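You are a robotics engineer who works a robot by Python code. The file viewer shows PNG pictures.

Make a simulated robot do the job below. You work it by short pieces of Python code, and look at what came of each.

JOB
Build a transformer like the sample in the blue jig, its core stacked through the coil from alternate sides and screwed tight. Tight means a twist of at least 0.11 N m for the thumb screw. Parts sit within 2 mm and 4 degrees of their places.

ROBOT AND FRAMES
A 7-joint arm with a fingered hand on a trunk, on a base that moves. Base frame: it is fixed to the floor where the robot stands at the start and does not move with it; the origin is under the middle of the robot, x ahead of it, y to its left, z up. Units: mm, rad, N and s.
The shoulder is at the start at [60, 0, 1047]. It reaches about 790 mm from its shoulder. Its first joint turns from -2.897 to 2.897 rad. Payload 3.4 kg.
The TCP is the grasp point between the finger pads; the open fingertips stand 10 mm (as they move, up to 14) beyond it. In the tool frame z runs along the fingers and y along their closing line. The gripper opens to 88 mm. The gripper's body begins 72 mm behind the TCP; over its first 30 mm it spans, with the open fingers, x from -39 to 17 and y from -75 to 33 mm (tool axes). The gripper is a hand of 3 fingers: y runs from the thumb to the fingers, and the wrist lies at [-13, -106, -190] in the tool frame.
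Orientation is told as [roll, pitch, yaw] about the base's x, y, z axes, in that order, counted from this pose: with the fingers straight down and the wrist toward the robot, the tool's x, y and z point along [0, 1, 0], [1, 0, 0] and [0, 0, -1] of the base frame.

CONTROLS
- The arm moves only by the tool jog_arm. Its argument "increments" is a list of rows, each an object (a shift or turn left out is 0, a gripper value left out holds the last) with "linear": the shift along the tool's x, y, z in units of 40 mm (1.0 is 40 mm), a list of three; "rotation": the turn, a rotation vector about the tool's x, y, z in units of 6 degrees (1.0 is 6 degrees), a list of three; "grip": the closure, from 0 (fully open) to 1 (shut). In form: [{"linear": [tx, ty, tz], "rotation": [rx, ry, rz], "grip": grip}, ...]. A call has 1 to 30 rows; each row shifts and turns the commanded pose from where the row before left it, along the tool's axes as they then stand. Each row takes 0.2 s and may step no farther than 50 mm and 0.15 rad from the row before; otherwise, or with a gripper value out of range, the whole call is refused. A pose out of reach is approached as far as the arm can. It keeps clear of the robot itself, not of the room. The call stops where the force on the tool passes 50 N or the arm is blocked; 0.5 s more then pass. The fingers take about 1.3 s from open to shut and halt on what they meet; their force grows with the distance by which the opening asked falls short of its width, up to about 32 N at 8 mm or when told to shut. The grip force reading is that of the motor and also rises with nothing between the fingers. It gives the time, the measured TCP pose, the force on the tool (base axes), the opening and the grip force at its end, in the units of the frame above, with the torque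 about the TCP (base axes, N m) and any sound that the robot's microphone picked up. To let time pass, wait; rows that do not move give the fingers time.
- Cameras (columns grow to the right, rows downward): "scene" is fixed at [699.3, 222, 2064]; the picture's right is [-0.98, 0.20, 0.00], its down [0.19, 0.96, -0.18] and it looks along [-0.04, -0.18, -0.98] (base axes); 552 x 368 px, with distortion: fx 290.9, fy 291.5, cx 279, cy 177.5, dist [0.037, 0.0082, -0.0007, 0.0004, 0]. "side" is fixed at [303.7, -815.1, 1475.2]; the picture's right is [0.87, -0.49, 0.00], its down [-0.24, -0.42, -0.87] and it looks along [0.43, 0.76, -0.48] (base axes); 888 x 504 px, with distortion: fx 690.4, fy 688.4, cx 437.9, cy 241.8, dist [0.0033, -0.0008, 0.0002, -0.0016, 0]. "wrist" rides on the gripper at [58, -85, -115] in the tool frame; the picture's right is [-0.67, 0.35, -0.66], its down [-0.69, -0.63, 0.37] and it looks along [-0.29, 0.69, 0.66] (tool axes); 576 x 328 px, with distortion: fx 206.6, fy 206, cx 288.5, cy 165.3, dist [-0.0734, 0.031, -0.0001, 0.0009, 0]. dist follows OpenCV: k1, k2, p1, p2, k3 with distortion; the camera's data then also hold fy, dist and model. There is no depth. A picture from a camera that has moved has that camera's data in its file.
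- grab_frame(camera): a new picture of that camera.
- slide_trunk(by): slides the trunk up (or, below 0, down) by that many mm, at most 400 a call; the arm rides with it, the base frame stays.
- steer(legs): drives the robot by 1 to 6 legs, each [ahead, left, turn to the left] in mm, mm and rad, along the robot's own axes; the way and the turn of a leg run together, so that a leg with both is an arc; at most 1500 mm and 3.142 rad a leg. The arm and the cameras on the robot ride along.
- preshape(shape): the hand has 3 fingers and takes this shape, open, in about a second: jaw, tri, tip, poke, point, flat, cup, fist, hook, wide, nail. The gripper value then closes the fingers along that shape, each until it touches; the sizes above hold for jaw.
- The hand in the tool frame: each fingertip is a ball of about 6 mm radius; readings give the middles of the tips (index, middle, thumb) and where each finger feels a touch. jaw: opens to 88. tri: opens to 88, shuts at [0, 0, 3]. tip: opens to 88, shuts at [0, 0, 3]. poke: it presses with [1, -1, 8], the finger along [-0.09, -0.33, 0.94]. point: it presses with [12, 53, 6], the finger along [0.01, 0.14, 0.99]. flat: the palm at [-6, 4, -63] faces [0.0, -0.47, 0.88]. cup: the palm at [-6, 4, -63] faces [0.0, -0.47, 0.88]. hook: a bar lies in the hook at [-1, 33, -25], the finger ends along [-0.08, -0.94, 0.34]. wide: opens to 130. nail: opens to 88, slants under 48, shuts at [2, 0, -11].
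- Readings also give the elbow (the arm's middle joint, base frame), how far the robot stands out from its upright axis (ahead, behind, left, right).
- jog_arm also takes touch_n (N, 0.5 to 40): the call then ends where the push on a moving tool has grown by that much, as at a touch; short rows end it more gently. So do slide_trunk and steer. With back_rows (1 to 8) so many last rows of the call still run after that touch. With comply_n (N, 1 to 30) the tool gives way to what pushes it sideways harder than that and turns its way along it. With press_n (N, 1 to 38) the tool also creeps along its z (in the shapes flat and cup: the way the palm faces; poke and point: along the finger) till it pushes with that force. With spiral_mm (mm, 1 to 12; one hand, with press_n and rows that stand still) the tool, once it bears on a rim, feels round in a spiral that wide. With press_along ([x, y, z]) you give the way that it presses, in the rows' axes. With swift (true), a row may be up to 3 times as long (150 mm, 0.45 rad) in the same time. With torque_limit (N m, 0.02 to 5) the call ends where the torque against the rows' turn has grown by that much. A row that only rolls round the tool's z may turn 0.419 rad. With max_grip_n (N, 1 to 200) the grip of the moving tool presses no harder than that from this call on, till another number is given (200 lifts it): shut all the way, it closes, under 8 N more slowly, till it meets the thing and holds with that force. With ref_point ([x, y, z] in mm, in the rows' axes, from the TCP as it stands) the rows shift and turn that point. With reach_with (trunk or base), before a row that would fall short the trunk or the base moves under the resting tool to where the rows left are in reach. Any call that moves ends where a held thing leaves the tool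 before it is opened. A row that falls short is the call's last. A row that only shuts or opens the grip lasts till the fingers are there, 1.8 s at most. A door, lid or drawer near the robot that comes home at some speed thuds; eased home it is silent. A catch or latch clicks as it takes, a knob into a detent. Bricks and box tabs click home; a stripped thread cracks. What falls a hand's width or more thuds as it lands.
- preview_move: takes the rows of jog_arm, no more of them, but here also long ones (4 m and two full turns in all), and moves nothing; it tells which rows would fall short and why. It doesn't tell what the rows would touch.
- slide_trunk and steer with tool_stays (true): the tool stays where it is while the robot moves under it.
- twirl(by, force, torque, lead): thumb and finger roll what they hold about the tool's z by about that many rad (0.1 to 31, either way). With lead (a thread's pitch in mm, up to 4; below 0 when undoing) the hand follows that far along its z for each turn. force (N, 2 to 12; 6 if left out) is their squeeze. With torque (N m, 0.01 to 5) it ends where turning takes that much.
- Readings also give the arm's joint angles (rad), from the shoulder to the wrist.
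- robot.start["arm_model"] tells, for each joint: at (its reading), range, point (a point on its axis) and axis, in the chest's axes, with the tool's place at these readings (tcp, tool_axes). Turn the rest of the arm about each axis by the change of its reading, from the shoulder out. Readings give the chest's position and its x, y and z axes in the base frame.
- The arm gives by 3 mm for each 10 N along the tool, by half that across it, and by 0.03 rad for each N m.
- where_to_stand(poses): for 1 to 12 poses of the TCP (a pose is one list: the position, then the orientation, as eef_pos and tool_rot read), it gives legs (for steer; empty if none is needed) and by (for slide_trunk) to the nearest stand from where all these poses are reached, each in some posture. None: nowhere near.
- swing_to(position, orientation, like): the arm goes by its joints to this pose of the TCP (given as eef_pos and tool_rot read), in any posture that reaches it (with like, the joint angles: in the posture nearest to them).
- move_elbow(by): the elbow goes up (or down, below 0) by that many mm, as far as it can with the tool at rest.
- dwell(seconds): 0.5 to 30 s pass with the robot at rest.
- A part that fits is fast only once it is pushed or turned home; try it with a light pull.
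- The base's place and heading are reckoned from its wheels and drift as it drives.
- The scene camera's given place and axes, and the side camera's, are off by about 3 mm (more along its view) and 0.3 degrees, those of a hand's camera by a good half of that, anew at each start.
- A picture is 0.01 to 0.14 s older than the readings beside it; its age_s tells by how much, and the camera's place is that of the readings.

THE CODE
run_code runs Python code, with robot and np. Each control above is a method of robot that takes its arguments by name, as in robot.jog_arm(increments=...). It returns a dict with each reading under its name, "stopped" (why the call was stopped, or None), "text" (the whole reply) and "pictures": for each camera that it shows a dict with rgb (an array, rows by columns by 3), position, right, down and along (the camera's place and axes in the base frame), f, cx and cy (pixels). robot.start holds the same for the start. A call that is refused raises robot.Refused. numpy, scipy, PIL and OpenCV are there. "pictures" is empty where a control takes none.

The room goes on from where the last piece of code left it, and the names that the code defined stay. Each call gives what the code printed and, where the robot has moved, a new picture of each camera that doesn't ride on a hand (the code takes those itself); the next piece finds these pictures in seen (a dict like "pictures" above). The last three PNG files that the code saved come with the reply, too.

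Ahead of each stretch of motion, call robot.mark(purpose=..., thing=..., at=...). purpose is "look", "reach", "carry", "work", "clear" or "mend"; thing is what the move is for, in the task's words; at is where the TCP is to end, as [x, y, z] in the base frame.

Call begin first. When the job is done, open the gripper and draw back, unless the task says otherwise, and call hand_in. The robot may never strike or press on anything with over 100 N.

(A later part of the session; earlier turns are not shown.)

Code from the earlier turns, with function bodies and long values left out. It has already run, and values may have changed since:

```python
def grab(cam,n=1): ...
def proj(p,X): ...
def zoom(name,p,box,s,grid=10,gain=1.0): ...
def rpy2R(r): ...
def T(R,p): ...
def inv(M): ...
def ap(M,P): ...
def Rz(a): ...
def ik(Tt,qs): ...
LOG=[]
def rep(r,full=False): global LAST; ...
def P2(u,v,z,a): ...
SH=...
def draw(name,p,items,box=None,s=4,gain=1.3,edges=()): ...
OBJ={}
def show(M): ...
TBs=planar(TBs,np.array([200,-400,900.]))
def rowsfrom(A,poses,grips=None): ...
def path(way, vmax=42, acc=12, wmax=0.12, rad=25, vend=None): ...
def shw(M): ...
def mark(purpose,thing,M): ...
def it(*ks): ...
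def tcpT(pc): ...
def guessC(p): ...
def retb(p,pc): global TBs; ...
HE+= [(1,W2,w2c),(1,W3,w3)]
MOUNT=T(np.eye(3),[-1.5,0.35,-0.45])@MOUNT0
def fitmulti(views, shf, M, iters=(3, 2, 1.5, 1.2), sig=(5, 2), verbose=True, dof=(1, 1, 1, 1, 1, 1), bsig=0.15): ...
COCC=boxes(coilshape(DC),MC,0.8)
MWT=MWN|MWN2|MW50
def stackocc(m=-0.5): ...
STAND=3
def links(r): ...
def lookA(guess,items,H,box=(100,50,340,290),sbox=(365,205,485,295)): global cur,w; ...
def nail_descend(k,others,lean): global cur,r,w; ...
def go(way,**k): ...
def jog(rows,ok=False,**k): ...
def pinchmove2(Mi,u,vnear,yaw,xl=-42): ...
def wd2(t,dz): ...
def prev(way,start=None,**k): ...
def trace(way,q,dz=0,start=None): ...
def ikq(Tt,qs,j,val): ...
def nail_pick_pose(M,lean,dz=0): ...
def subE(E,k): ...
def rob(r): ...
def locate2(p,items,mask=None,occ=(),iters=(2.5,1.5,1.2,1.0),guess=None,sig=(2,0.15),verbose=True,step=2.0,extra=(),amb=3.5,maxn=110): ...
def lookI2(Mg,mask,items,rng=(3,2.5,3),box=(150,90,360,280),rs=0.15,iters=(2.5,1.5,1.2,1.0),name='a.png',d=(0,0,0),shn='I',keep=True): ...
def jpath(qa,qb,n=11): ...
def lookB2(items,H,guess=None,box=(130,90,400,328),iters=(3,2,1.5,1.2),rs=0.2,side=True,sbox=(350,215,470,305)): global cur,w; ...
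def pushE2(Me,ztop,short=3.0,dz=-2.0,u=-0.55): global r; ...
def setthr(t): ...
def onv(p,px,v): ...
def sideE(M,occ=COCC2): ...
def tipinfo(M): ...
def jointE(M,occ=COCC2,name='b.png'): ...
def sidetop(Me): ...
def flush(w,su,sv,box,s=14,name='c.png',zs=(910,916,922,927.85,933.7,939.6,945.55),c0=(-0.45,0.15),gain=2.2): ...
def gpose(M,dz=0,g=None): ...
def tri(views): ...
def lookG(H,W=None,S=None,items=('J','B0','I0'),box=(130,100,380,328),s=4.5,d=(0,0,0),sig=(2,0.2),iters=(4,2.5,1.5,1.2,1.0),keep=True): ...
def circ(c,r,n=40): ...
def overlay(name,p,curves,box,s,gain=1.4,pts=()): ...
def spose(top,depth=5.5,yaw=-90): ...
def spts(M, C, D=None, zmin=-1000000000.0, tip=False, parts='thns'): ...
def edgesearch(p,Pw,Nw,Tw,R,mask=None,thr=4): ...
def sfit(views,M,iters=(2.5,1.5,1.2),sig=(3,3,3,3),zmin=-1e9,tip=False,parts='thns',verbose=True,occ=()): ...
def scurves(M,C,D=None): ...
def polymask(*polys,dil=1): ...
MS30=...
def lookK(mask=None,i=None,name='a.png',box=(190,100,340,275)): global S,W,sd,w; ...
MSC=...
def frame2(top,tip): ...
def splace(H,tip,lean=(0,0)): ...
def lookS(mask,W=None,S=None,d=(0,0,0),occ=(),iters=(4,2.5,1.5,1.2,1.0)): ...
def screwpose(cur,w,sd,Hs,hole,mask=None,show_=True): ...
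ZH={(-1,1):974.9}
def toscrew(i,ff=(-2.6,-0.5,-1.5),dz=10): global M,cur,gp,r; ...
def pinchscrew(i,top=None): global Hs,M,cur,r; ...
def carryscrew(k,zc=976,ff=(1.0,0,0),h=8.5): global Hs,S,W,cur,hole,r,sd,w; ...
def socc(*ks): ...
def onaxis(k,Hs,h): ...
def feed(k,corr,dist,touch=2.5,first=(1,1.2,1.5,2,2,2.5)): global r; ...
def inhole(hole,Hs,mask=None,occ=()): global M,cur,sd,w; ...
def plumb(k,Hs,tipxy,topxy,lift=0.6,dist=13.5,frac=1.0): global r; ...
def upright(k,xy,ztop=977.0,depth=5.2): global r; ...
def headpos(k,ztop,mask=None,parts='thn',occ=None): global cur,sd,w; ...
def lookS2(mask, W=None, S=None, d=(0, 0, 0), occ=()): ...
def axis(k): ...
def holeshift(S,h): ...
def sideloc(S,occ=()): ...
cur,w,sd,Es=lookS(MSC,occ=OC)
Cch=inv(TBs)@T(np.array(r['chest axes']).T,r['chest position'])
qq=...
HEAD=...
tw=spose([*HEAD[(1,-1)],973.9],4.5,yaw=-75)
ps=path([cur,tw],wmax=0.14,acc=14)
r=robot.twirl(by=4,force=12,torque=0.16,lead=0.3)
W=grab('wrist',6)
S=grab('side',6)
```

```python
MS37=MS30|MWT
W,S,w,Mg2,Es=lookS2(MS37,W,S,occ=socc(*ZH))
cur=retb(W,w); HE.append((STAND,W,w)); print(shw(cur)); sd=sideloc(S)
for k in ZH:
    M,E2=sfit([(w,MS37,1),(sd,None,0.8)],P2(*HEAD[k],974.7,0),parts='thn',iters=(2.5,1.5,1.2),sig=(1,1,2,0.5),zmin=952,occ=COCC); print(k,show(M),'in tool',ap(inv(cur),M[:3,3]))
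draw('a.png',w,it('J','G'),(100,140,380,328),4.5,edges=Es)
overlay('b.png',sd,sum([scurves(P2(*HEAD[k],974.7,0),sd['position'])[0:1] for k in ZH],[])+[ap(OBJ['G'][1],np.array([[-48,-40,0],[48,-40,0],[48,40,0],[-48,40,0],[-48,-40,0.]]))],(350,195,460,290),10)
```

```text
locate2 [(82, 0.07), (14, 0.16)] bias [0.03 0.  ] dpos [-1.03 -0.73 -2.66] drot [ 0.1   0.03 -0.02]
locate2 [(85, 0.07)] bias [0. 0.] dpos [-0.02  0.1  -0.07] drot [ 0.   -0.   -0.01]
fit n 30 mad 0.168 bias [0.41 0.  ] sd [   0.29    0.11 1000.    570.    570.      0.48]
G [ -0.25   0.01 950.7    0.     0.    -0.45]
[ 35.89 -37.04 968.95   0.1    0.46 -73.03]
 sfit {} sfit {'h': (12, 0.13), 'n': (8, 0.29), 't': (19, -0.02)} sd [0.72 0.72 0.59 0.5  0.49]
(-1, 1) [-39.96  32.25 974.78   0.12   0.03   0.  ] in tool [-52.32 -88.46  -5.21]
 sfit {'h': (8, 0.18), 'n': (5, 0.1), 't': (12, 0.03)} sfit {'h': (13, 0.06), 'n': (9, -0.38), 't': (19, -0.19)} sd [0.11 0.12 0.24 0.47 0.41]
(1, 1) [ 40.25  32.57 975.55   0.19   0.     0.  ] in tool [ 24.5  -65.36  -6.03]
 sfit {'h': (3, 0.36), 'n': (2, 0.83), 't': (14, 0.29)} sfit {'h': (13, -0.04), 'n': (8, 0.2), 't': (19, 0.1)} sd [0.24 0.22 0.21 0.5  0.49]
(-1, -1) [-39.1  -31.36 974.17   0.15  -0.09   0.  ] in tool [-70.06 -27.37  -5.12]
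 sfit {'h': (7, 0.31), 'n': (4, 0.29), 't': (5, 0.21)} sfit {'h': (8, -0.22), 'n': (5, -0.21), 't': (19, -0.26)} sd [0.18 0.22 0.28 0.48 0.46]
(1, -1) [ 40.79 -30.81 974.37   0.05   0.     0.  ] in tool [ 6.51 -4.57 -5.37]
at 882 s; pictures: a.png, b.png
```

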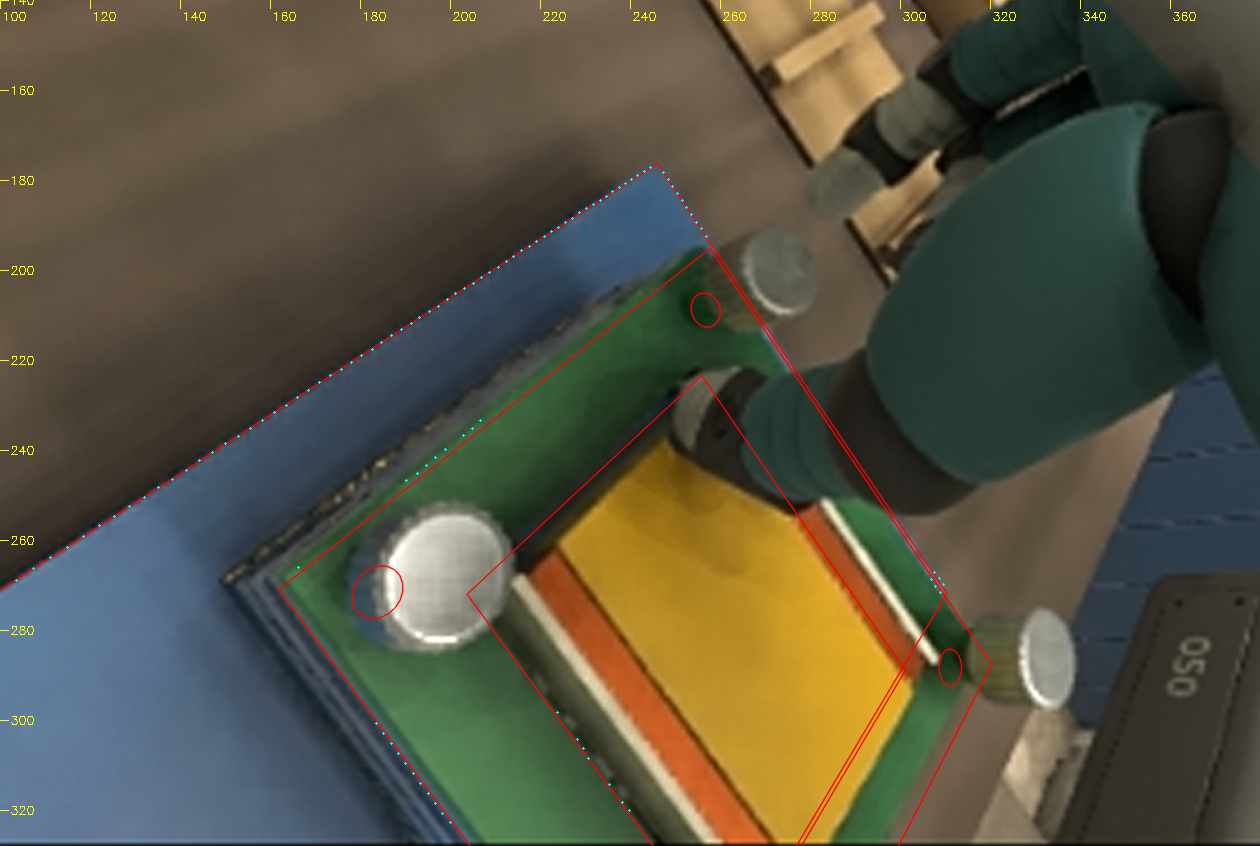

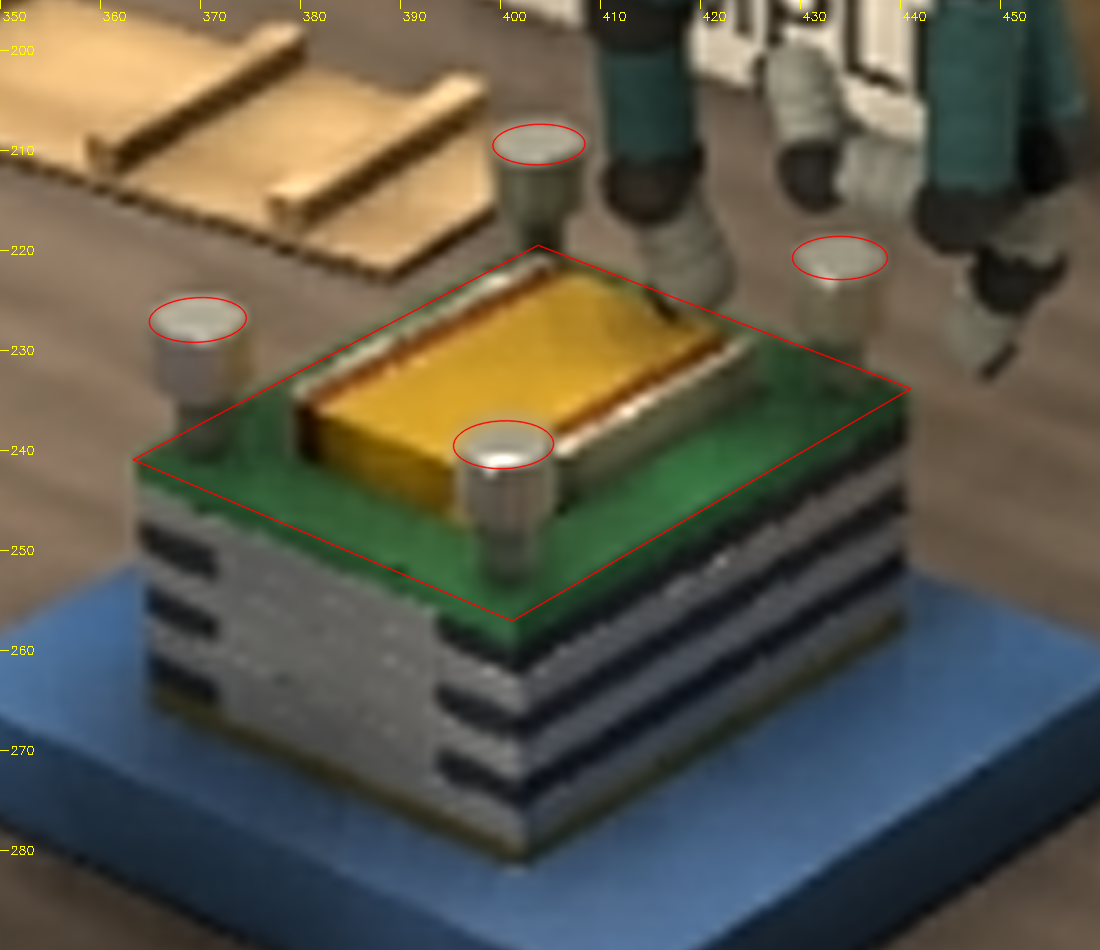

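```python
q=robot.grab_frame(camera='wrist'); print({k:v for k,v in q.items() if k!='pictures'})
print([robot.grab_frame(camera='wrist').get('wrist_torque') for i in range(6)])
tp=ap(cur,np.array(r['fingertips'])); print(tp,proj(sd,tp))
def ball(p,c,rr):
    a=np.linspace(0,2*np.pi,30); return np.array(c)+rr*(np.outer(np.cos(a),p['right'])+np.outer(np.sin(a),p['down']))
overlay('a.png',sd,[ball(sd,tp[0],6),ball(sd,tp[2],6.5)],(405,200,465,245),18)
M3=np.array([l['wrist_torque'] for l in LOG if 'wrist_torque' in l][-60:]); print(M3.mean(0),M3.std(0))
```

```text
{'stopped': None, 'text': 'taken', 'taken': ''}
[None, None, None, None, None, None]
[[  43.15  -60.11  966.56]
 [  28.28  -35.63 1009.77]
 [  28.34  -13.29  966.35]] [[449.3  229.75]
 [431.22 204.  ]
 [420.57 224.54]]
[-0.  0.  0.] [0.03 0.02 0.02]
at 882 s; pictures: a.png
```

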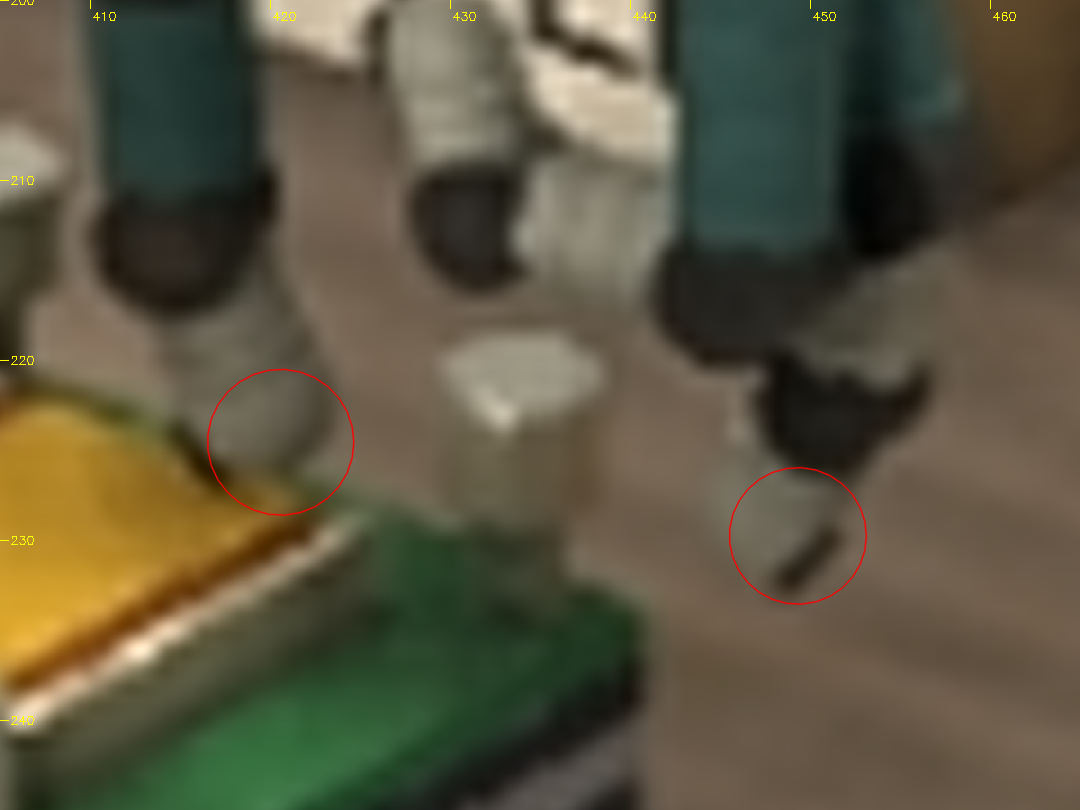

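```python
HE.pop(); retb(HE[-1][1],HE[-1][2])
MS37=polymask([(247,236),(249,227),(254,222),(264,220),(272,223),(287,220),(292,215),(295,203),(297,196),(304,186),(303,176),(296,184),(285,190),(279,187),(277,181),(283,174),(294,163),(303,153),(312,146),(340,126),(360,122),(576,122),(576,328),(410,328),(365,218),(315,251),(303,255),(286,251),(277,255),(256,244)])
g=guessC(W); print(shw(g@inv(MOUNT)))
OBJ['G']=('G',P2(-0.55,0.0,950.7,-0.1))
w,Es=locate2(W,it('J','G'),MS37,occ=COCC+stackocc()+socc(*ZH),guess=g,sig=(2,0.2),iters=(3,2,1.5,1.2,1)); cur=retb(W,w); HE.append((STAND,W,w)); print(shw(cur))
for k in ZH:
    M,E2=sfit([(w,MS37,1),(sd,None,0.8)],P2(*HEAD[k],974.7,0),parts='thn',iters=(2.5,1.5,1.2),sig=(1,1,2,0.5),zmin=952,occ=COCC,verbose=False); print(k,show(M),'in tool',ap(inv(cur),M[:3,3]))
draw('b.png',w,it('J','G'),(100,140,380,328),4.5,edges=Es)
tp=ap(cur,np.array(r['fingertips'])); overlay('a.png',sd,[ball(sd,tp[0],6),ball(sd,tp[2],6.5)],(405,200,465,245),18)
```

```text
[ 37.04 -36.65 971.85   0.09   0.35 -73.  ]
locate2 [(82, 0.07), (27, 0.21)] bias [-0.  0.] dpos [-1.01  0.16 -1.45] drot [ 0.11  0.04 -0.02]
[ 35.92 -36.25 970.23   0.09   0.47 -73.02]
(-1, 1) [-39.96  32.25 974.78   0.12   0.03   0.  ] in tool [-52.56 -87.71  -3.91]
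(1, 1) [ 40.35  31.84 976.03   0.27   1.17   0.  ] in tool [ 24.13 -63.87  -5.24]
(-1, -1) [-38.75 -32.21 975.15   0.01   0.03   0.  ] in tool [-70.23 -25.71  -4.81]
(1, -1) [ 40.95 -31.19 974.94   0.06   0.07   0.  ] in tool [ 6.3  -3.41 -4.67]
at 882 s; pictures: b.png, a.png
```

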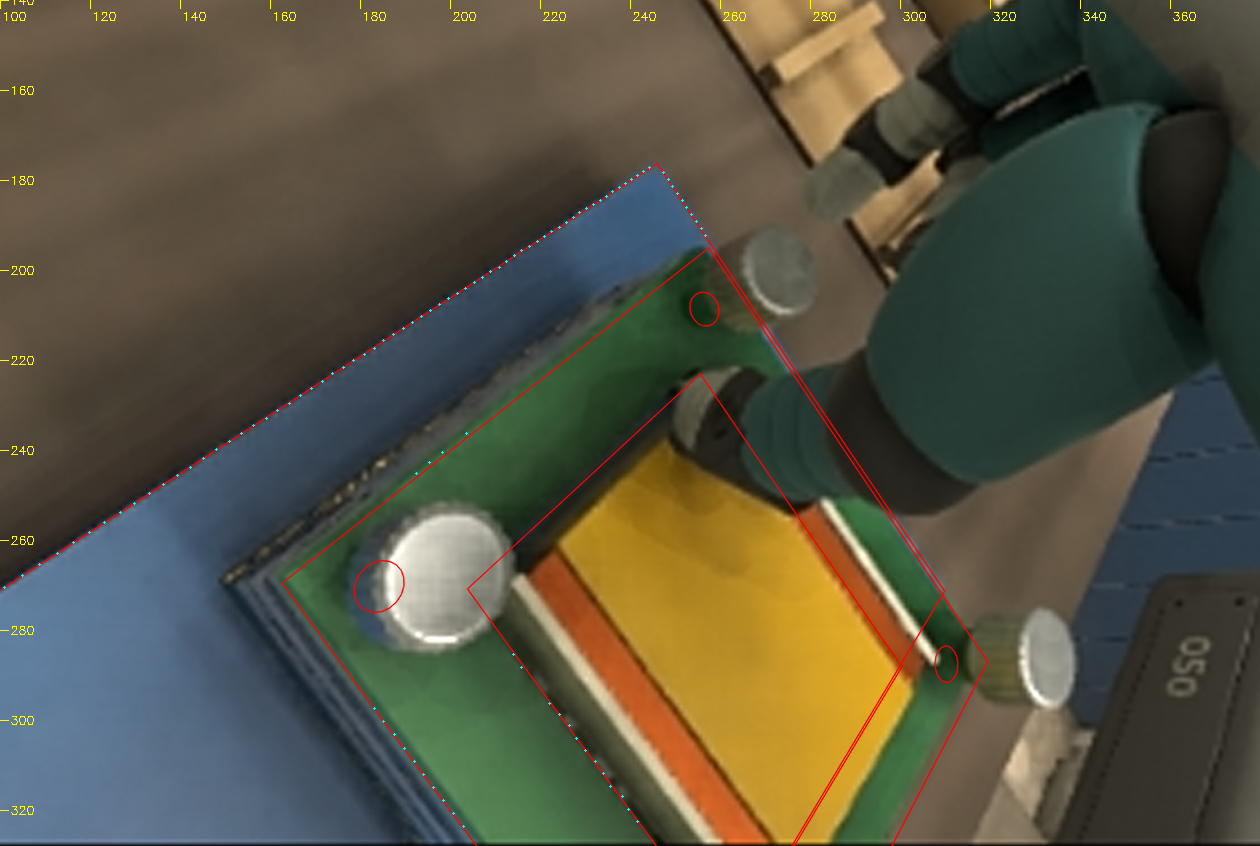

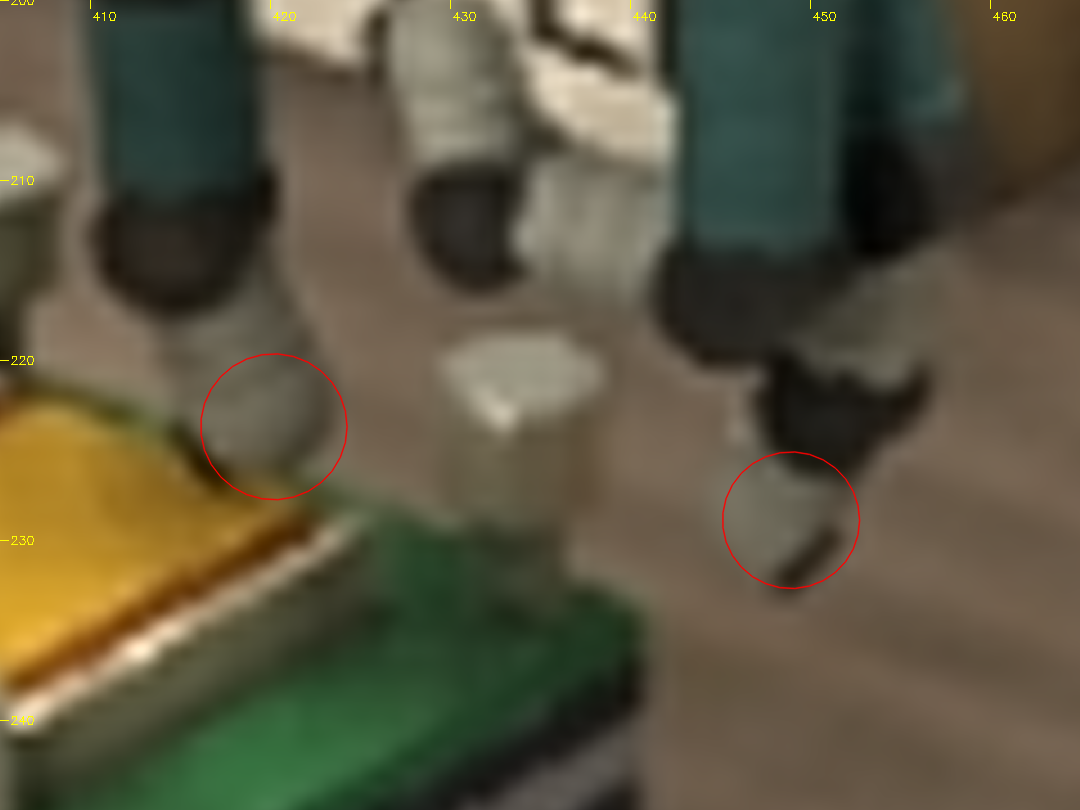

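```python
e=np.array([5.9,-3.5,-4.1]); top=ap(cur,e); print(top)
tw=spose(top,5.2,yaw=-72); mark('mend','thumb screw',tw)
ps=path([cur,tw],acc=2.0)
r=jog(rowsfrom(cur,ps,[None]+[1-23/88]*(len(ps)-1))+[{}],ok=True); print(r['joint angles'],r['fingertips'])
M=headpos((1,-1),974.6)
tp=ap(cur,np.array(r['fingertips'])); overlay('c.png',sd,[ball(sd,tp[0],6),ball(sd,tp[2],6.5)],(405,200,465,245),18)
```

```text
[ 40.55 -31.21 974.37]
t 883.5 pos [772.8, 44.6, 972.6] rot [0.002, -0.01, -0.881] F [0.0, 0.2, 0.8] M [-0.02, 0.03, -0.02] w 24.9 gf 0.1 stop None
   joints allow a turn about the tool's z of [1.745, -1.222]
[-0.567, 0.298, 0.007, 1.826, -0.663, 1.283, 2.114] [[0.7, 17.3, 2.5], [-6.8, -3.9, -40.8], [-0.6, -17.5, 2.9]]
locate2 [(93, 0.07), (37, 0.34)] bias [0.02 0.  ] dpos [ 0.28 -0.67  0.67] drot [ 0.12 -0.    0.04]
tcp [ 40.38 -30.3  973.     0.07  -0.37 -72.1 ]
 sfit {'h': (3, 0.04), 'n': (1, 0.43), 't': (8, 0.08)} sfit {'h': (6, 0.68), 'n': (5, -0.27), 't': (19, -0.02)} sd [0.18 0.23 0.25 0.5  0.49]
head [ 40.18 -31.49 974.49   0.08  -0.02   0.  ] in tool [-0.55  1.08 -1.49]
at 883 s; pictures: scene, side, a.png, b.png, c.png
```

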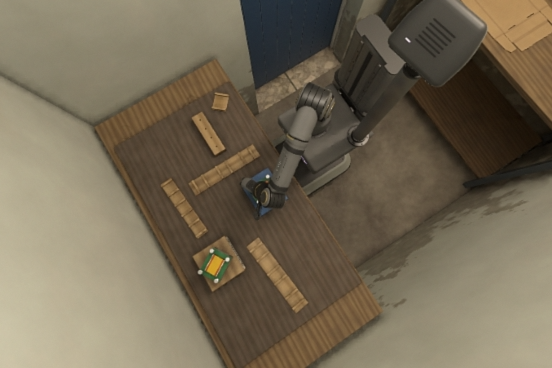

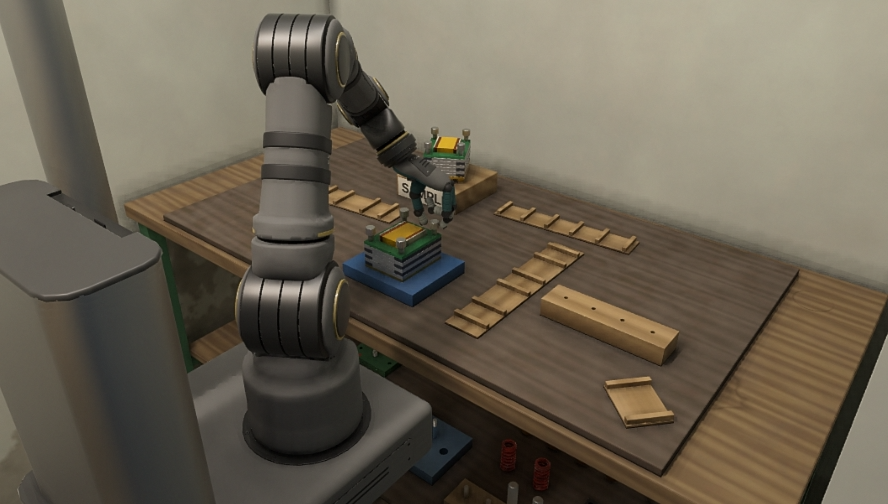

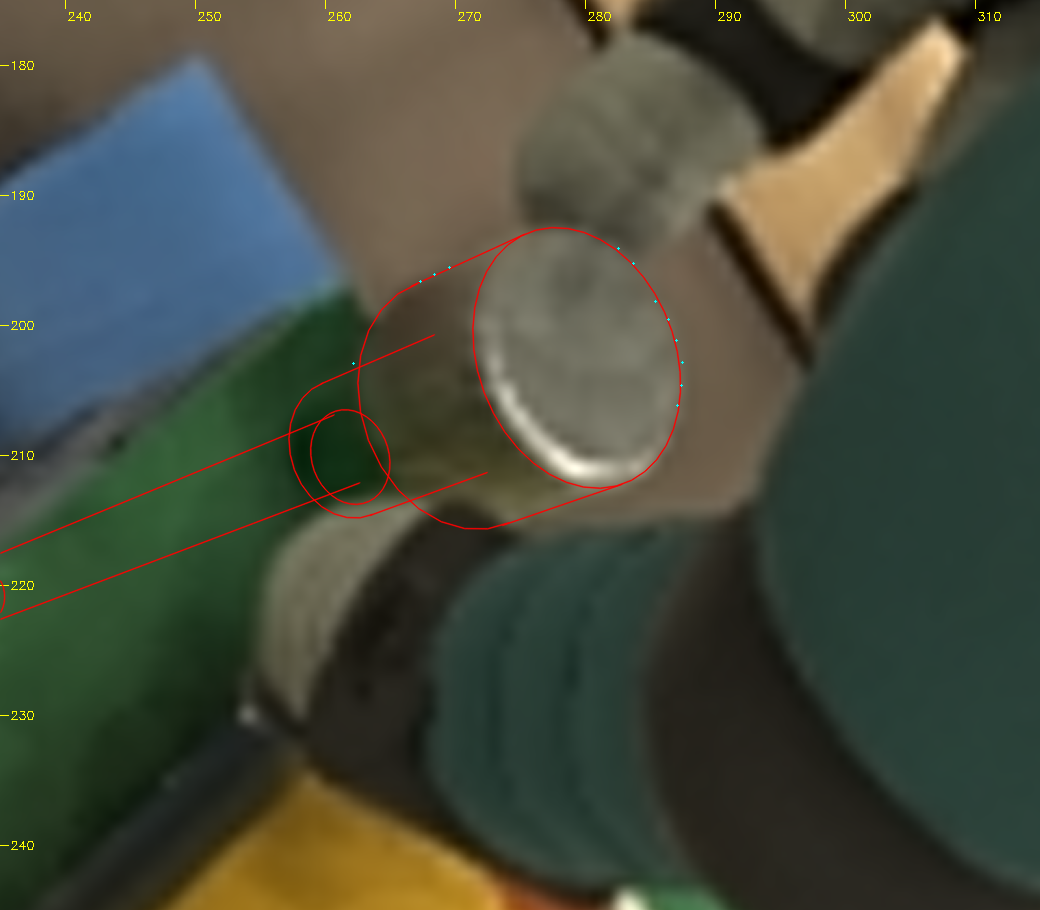

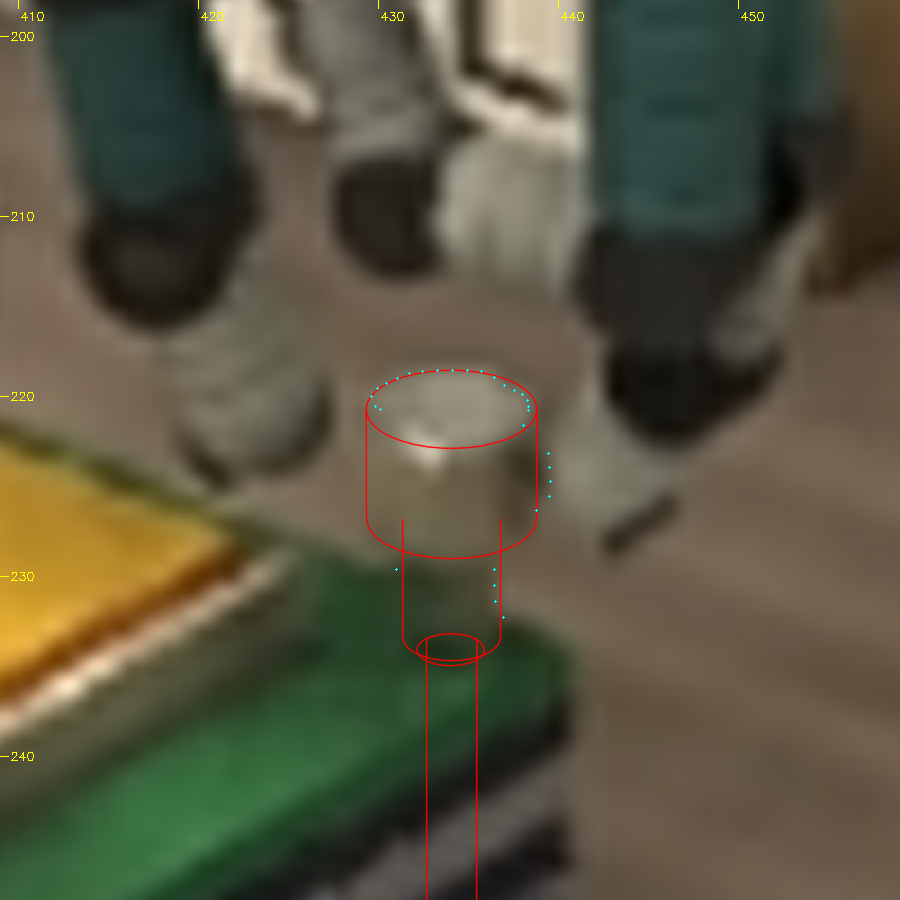

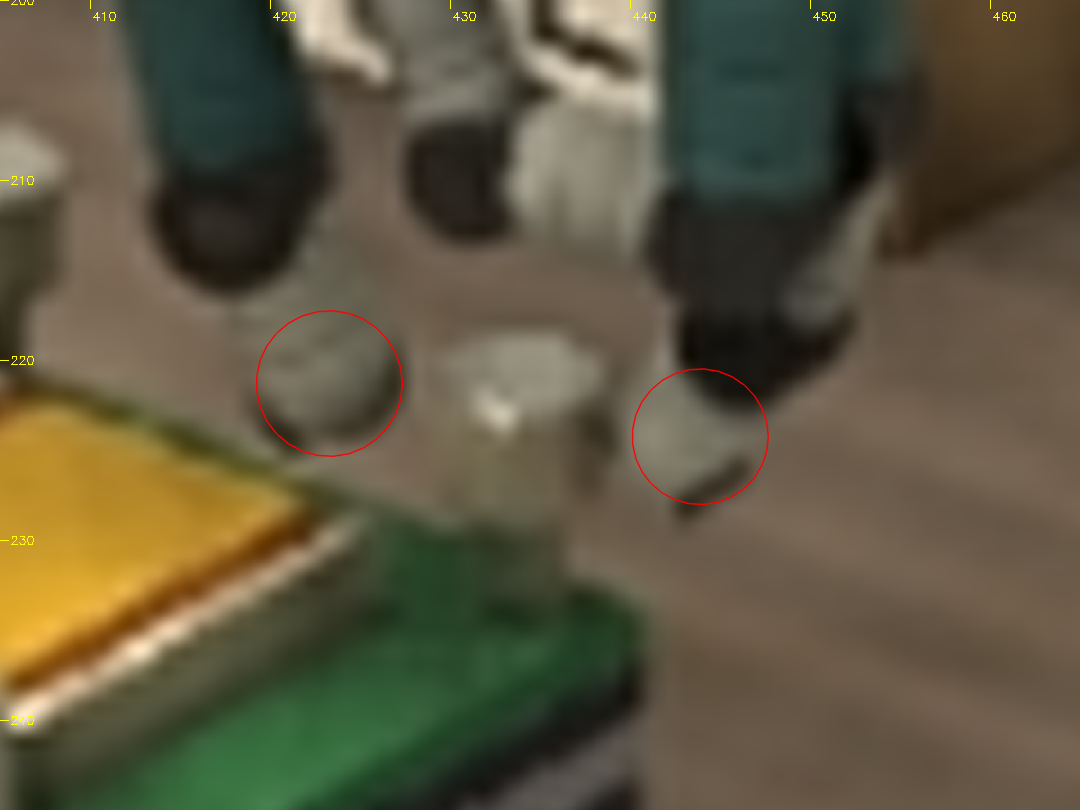

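```python
t1=cur@T(np.eye(3),[-0.6,1.1,1.0]); mark('work','thumb screw',t1)
r=jog(rowsfrom(cur,[t1])+[{},{'grip':1},{},{}],ok=True,max_grip_n=200); print(r['fingertips'])
W=grab('wrist',4); zoom('a.png',W,(235,165,315,245),11,gain=1.4)
```

```text
t 885.7 pos [773.4, 44.1, 971.0] rot [0.001, -0.012, -0.881] F [2.7, 3.4, 0.3] M [-0.05, -0.02, 0.01] w 10.3 gf 32.2 stop None
   mean force [0.68, 0.51, 0.1]
   touch [[0.1, 8.1, 3.3], None, [0.3, -6.3, 2.3]]
   joints allow a turn about the tool's z of [1.745, -1.222]
[[1.1, 9.6, 2.9], [-7.1, -3.3, -46.4], [1.3, -9.0, 1.8]]
at 886 s; pictures: scene, side, a.png
```

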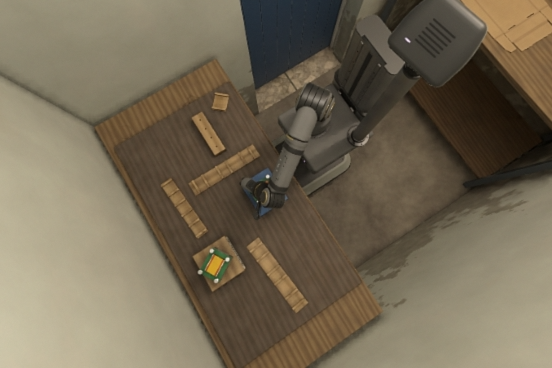

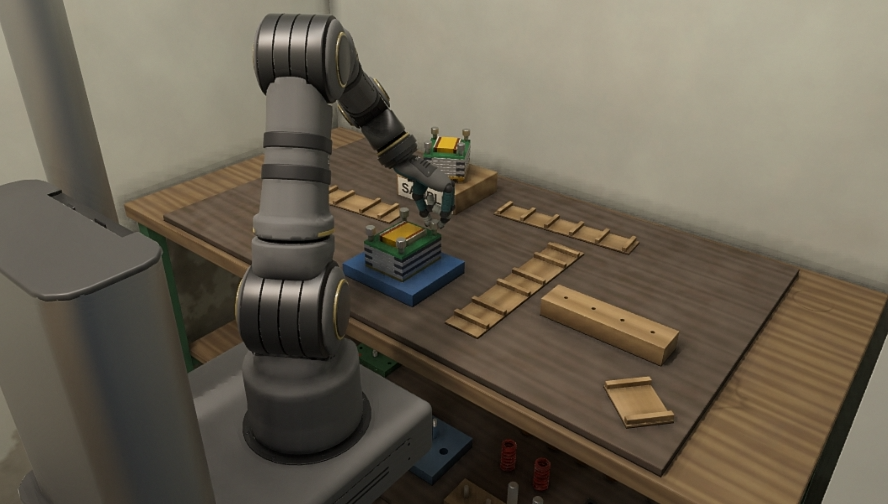

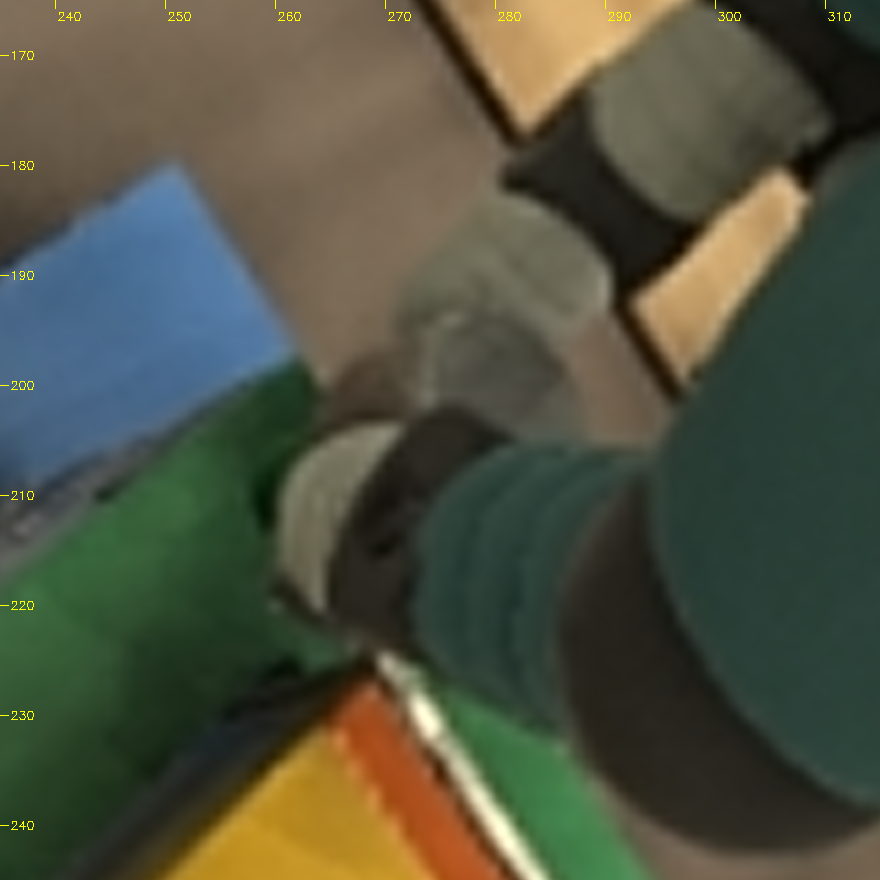

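```python
def brief(r): 
    Rt=rpy2R(np.array(r['tool_rot'])); print('t',r['time_s'],'yaw',round(np.degrees(r['tool_rot'][2]),1),'pos',r['eef_pos'],'Ftool',(Rt.T@np.array(r['ft_force'])).round(1),'M',r['wrist_torque'],'gf',r['finger_force'],'tips',r['fingertips'][0],r['fingertips'][2],'touch',r.get('touch'),r['stopped'],r.get('sound'))
def turn(deg,step=2.0,tl=0.2,still=1,**k):
    global r,LAST
    n=int(round(deg/step)); r=robot.jog_arm(increments=[{'rotation':[0,0,step/6]}]*n+[{}]*still,torque_limit=tl,**k); LAST=r; LOG.append({a:b for a,b in r.items() if a!='pictures'}); brief(r); return r
for i in range(3):
    r=turn(8)
    if r['stopped'] or r['wrist_torque'][2]>0.13 or np.linalg.norm(r['ft_force'])>12: break
W=grab('wrist',4); zoom('a.png',W,(235,165,315,245),11,gain=1.4)
```

```text
t 887.0 yaw -57.9 pos [773.9, 44.4, 970.9] Ftool [7.4 0.1 0.6] M [-0.04, -0.01, 0.06] gf 31.9 tips [1.1, 9.6, 2.9] [-0.9, -9.6, 0.6] touch [[0.4, 8.0, 2.9], None, [-1.4, -5.7, 1.4]] None None
t 888.1 yaw -65.7 pos [775.4, 45.2, 970.2] Ftool [ 6.9  0.8 -0.8] M [-0.02, 0.0, 0.05] gf 32.1 tips [1.1, 10.1, 1.8] [-0.9, -9.6, 0.6] touch [[0.6, 7.8, 2.5], None, [-2.1, -5.8, 0.9]] None None
t 889.3 yaw -73.8 pos [775.9, 45.2, 970.7] Ftool [6.9 1.2 0.1] M [-0.03, 0.0, 0.11] gf 32.2 tips [1.9, 9.6, 1.7] [-2.1, -9.4, 0.8] touch [[-0.5, 7.8, 1.4], None, [-2.6, -4.9, 1.5]] None None
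at 889 s; pictures: scene, side, a.png
```

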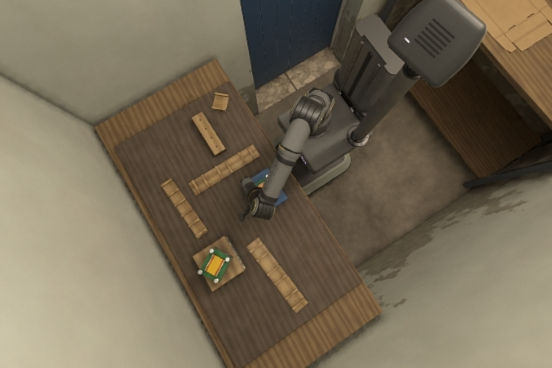

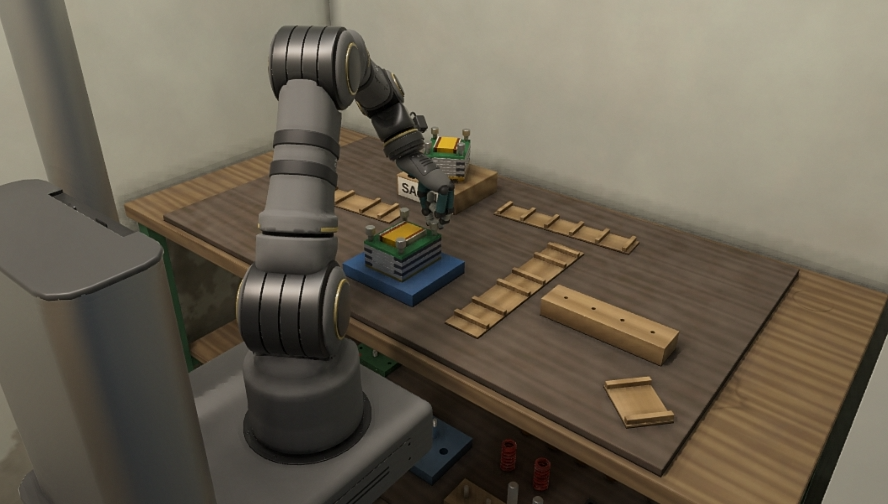

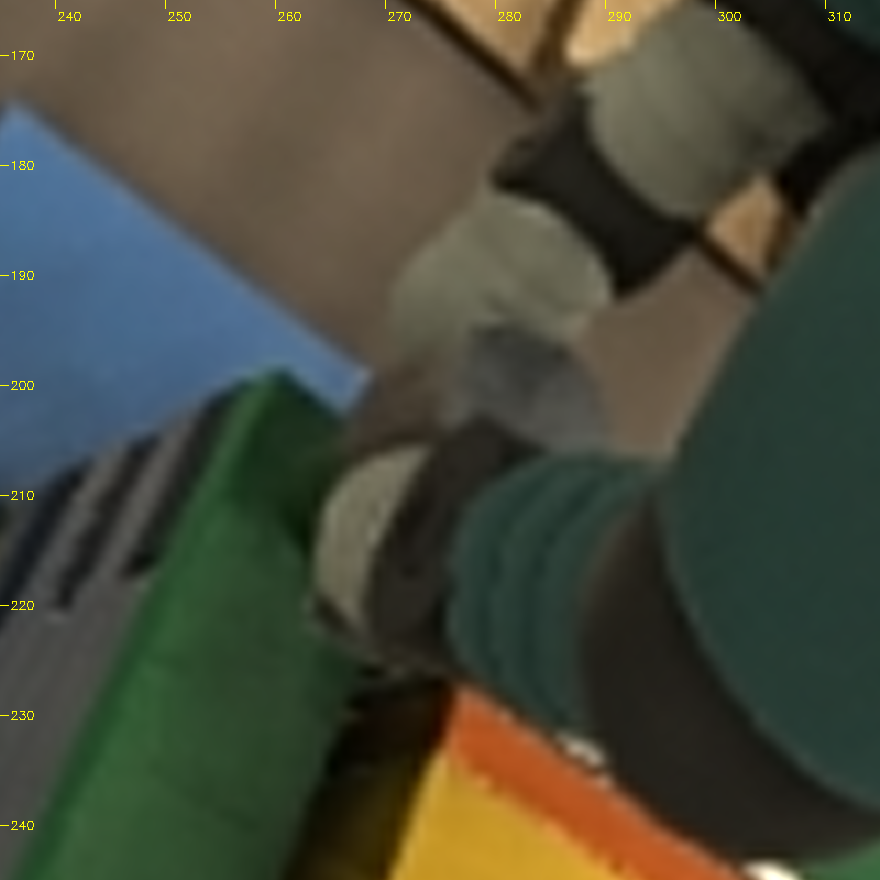

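```python
def turn(deg,sh=(0,0,0),step=2.0,tl=0.2,still=1,**k):
    global r,LAST
    n=max(1,int(round(deg/step))); r=robot.jog_arm(increments=[{'rotation':[0,0,deg/n/6],'linear':[float(x)/n/40 for x in sh]}]*n+[{}]*still,torque_limit=tl,**k); LAST=r; LOG.append({a:b for a,b in r.items() if a!='pictures'}); brief(r); return r
def readtq(n=4):
    global r
    v=[]
    for i in range(n): r=robot.jog_arm(increments=[{}]); v.append(r['wrist_torque'][2])
    brief(r); print('Mz',v,round(float(np.mean(v)),3)); return float(np.mean(v))
r=turn(8,(-1.8,0.3,0)); readtq(3)
W=grab('wrist',4); zoom('a.png',W,(235,165,315,245),11,gain=1.4)
```

```text
t 890.5 yaw -81.9 pos [775.7, 44.0, 971.2] Ftool [13.4  0.1  0.4] M [-0.04, -0.07, 0.15] gf 31.4 tips [1.8, 9.3, 1.3] [-1.0, -8.8, 1.6] touch [[0.5, 6.2, 2.0], None, [-0.7, -6.1, 1.0]] None None
t 892.4 yaw -82.8 pos [776.4, 36.4, 971.7] Ftool [ 4.8  3.6 -1.8] M [0.01, 0.03, -0.03] gf 20.7 tips [0.6, 9.7, 4.0] [7.4, 5.4, 0.2] touch [None, None, [2.0, 0.9, 0.0]] None None
Mz [0.14, -0.05, -0.03] 0.02
at 892 s; pictures: scene, side, a.png
```

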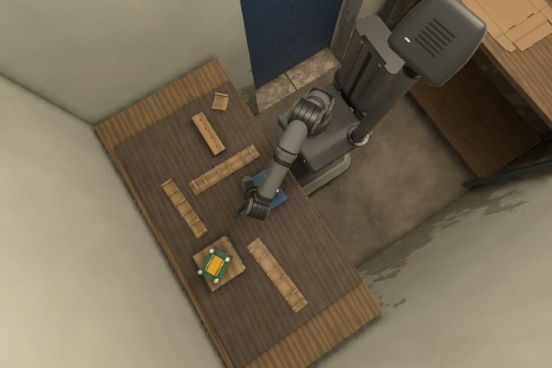

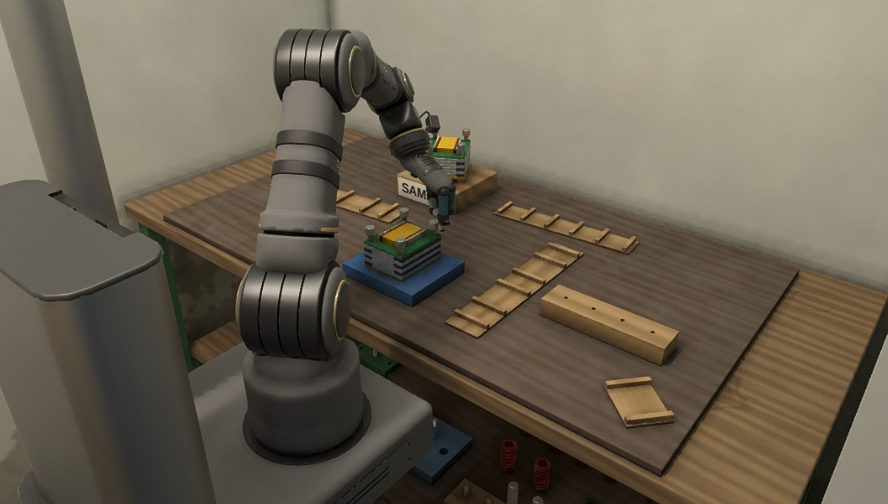

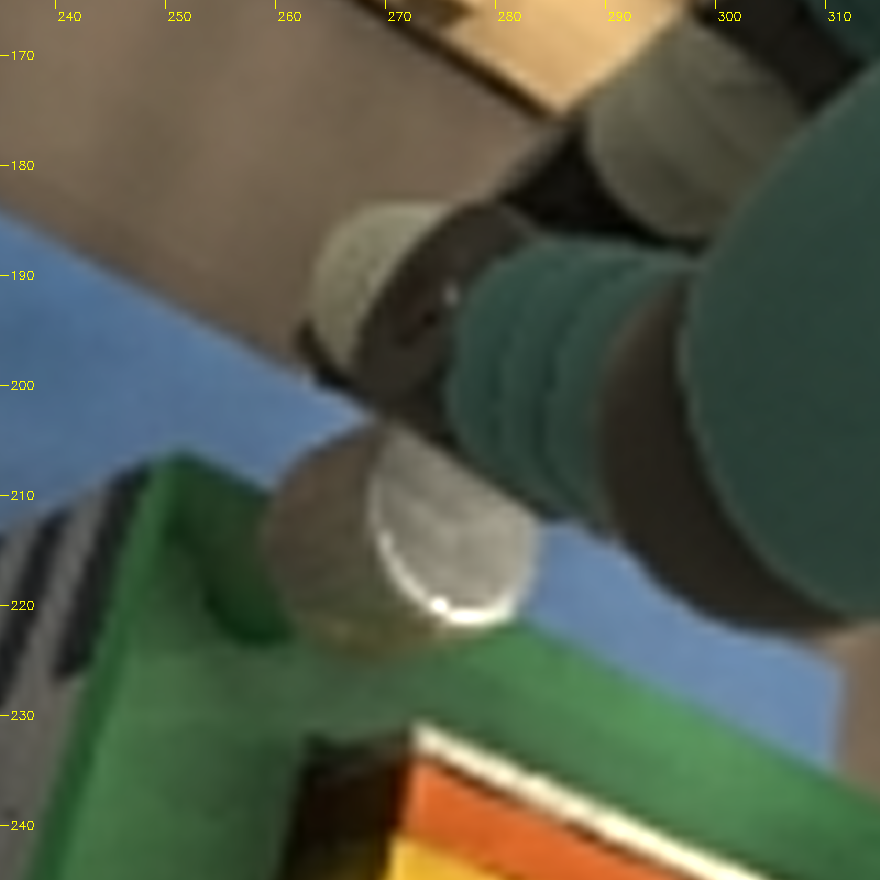

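```python
W=grab('wrist',8); S=grab('side',8); sd=sideloc(S); g=guessC(W); print(shw(g@inv(MOUNT)))
MSX=MSC|polymask([(260,185),(275,180),(300,185),(300,222),(285,214),(262,200)])
w,Es=locate2(W,it('J'),MSX,occ=COCC+stackocc(0.8)+socc(*ZH),guess=g,sig=(1.5,0.2),iters=(3,2,1.5,1.2)); print(shw(tcpT(w)))
Mg2,E=fitmulti([(w,MSX,COCC+socc(*ZH),1,None),(sd,None,COCC+socc(*ZH),1,None)],SH['G'],OBJ['G'][1],iters=(2,1.5,1.2),sig=(2,2)); print(show(Mg2))
draw('a.png',w,it('J','G'),(100,140,380,328),4.5,edges=Es); draw('b.png',sd,it('J','G'),(335,190,475,310),8,gain=1.4)
```

```text
[  39.08  -38.35  971.34    0.17   -0.6  -104.41]
locate2 [(80, 0.07)] bias [-0.01  0.  ] dpos [ 0.3  -0.74  0.35] drot [-0.06 -0.    0.02]
[  39.42  -39.24  971.75    0.19   -0.65 -104.39]
fitmulti [(121, 0.104), (136, 0.154)] bias [-0.28  0.   -0.01  0.  ]
[ -0.18   0.71 949.73  -1.19   0.3    0.9 ]
at 892 s; pictures: a.png, b.png
```

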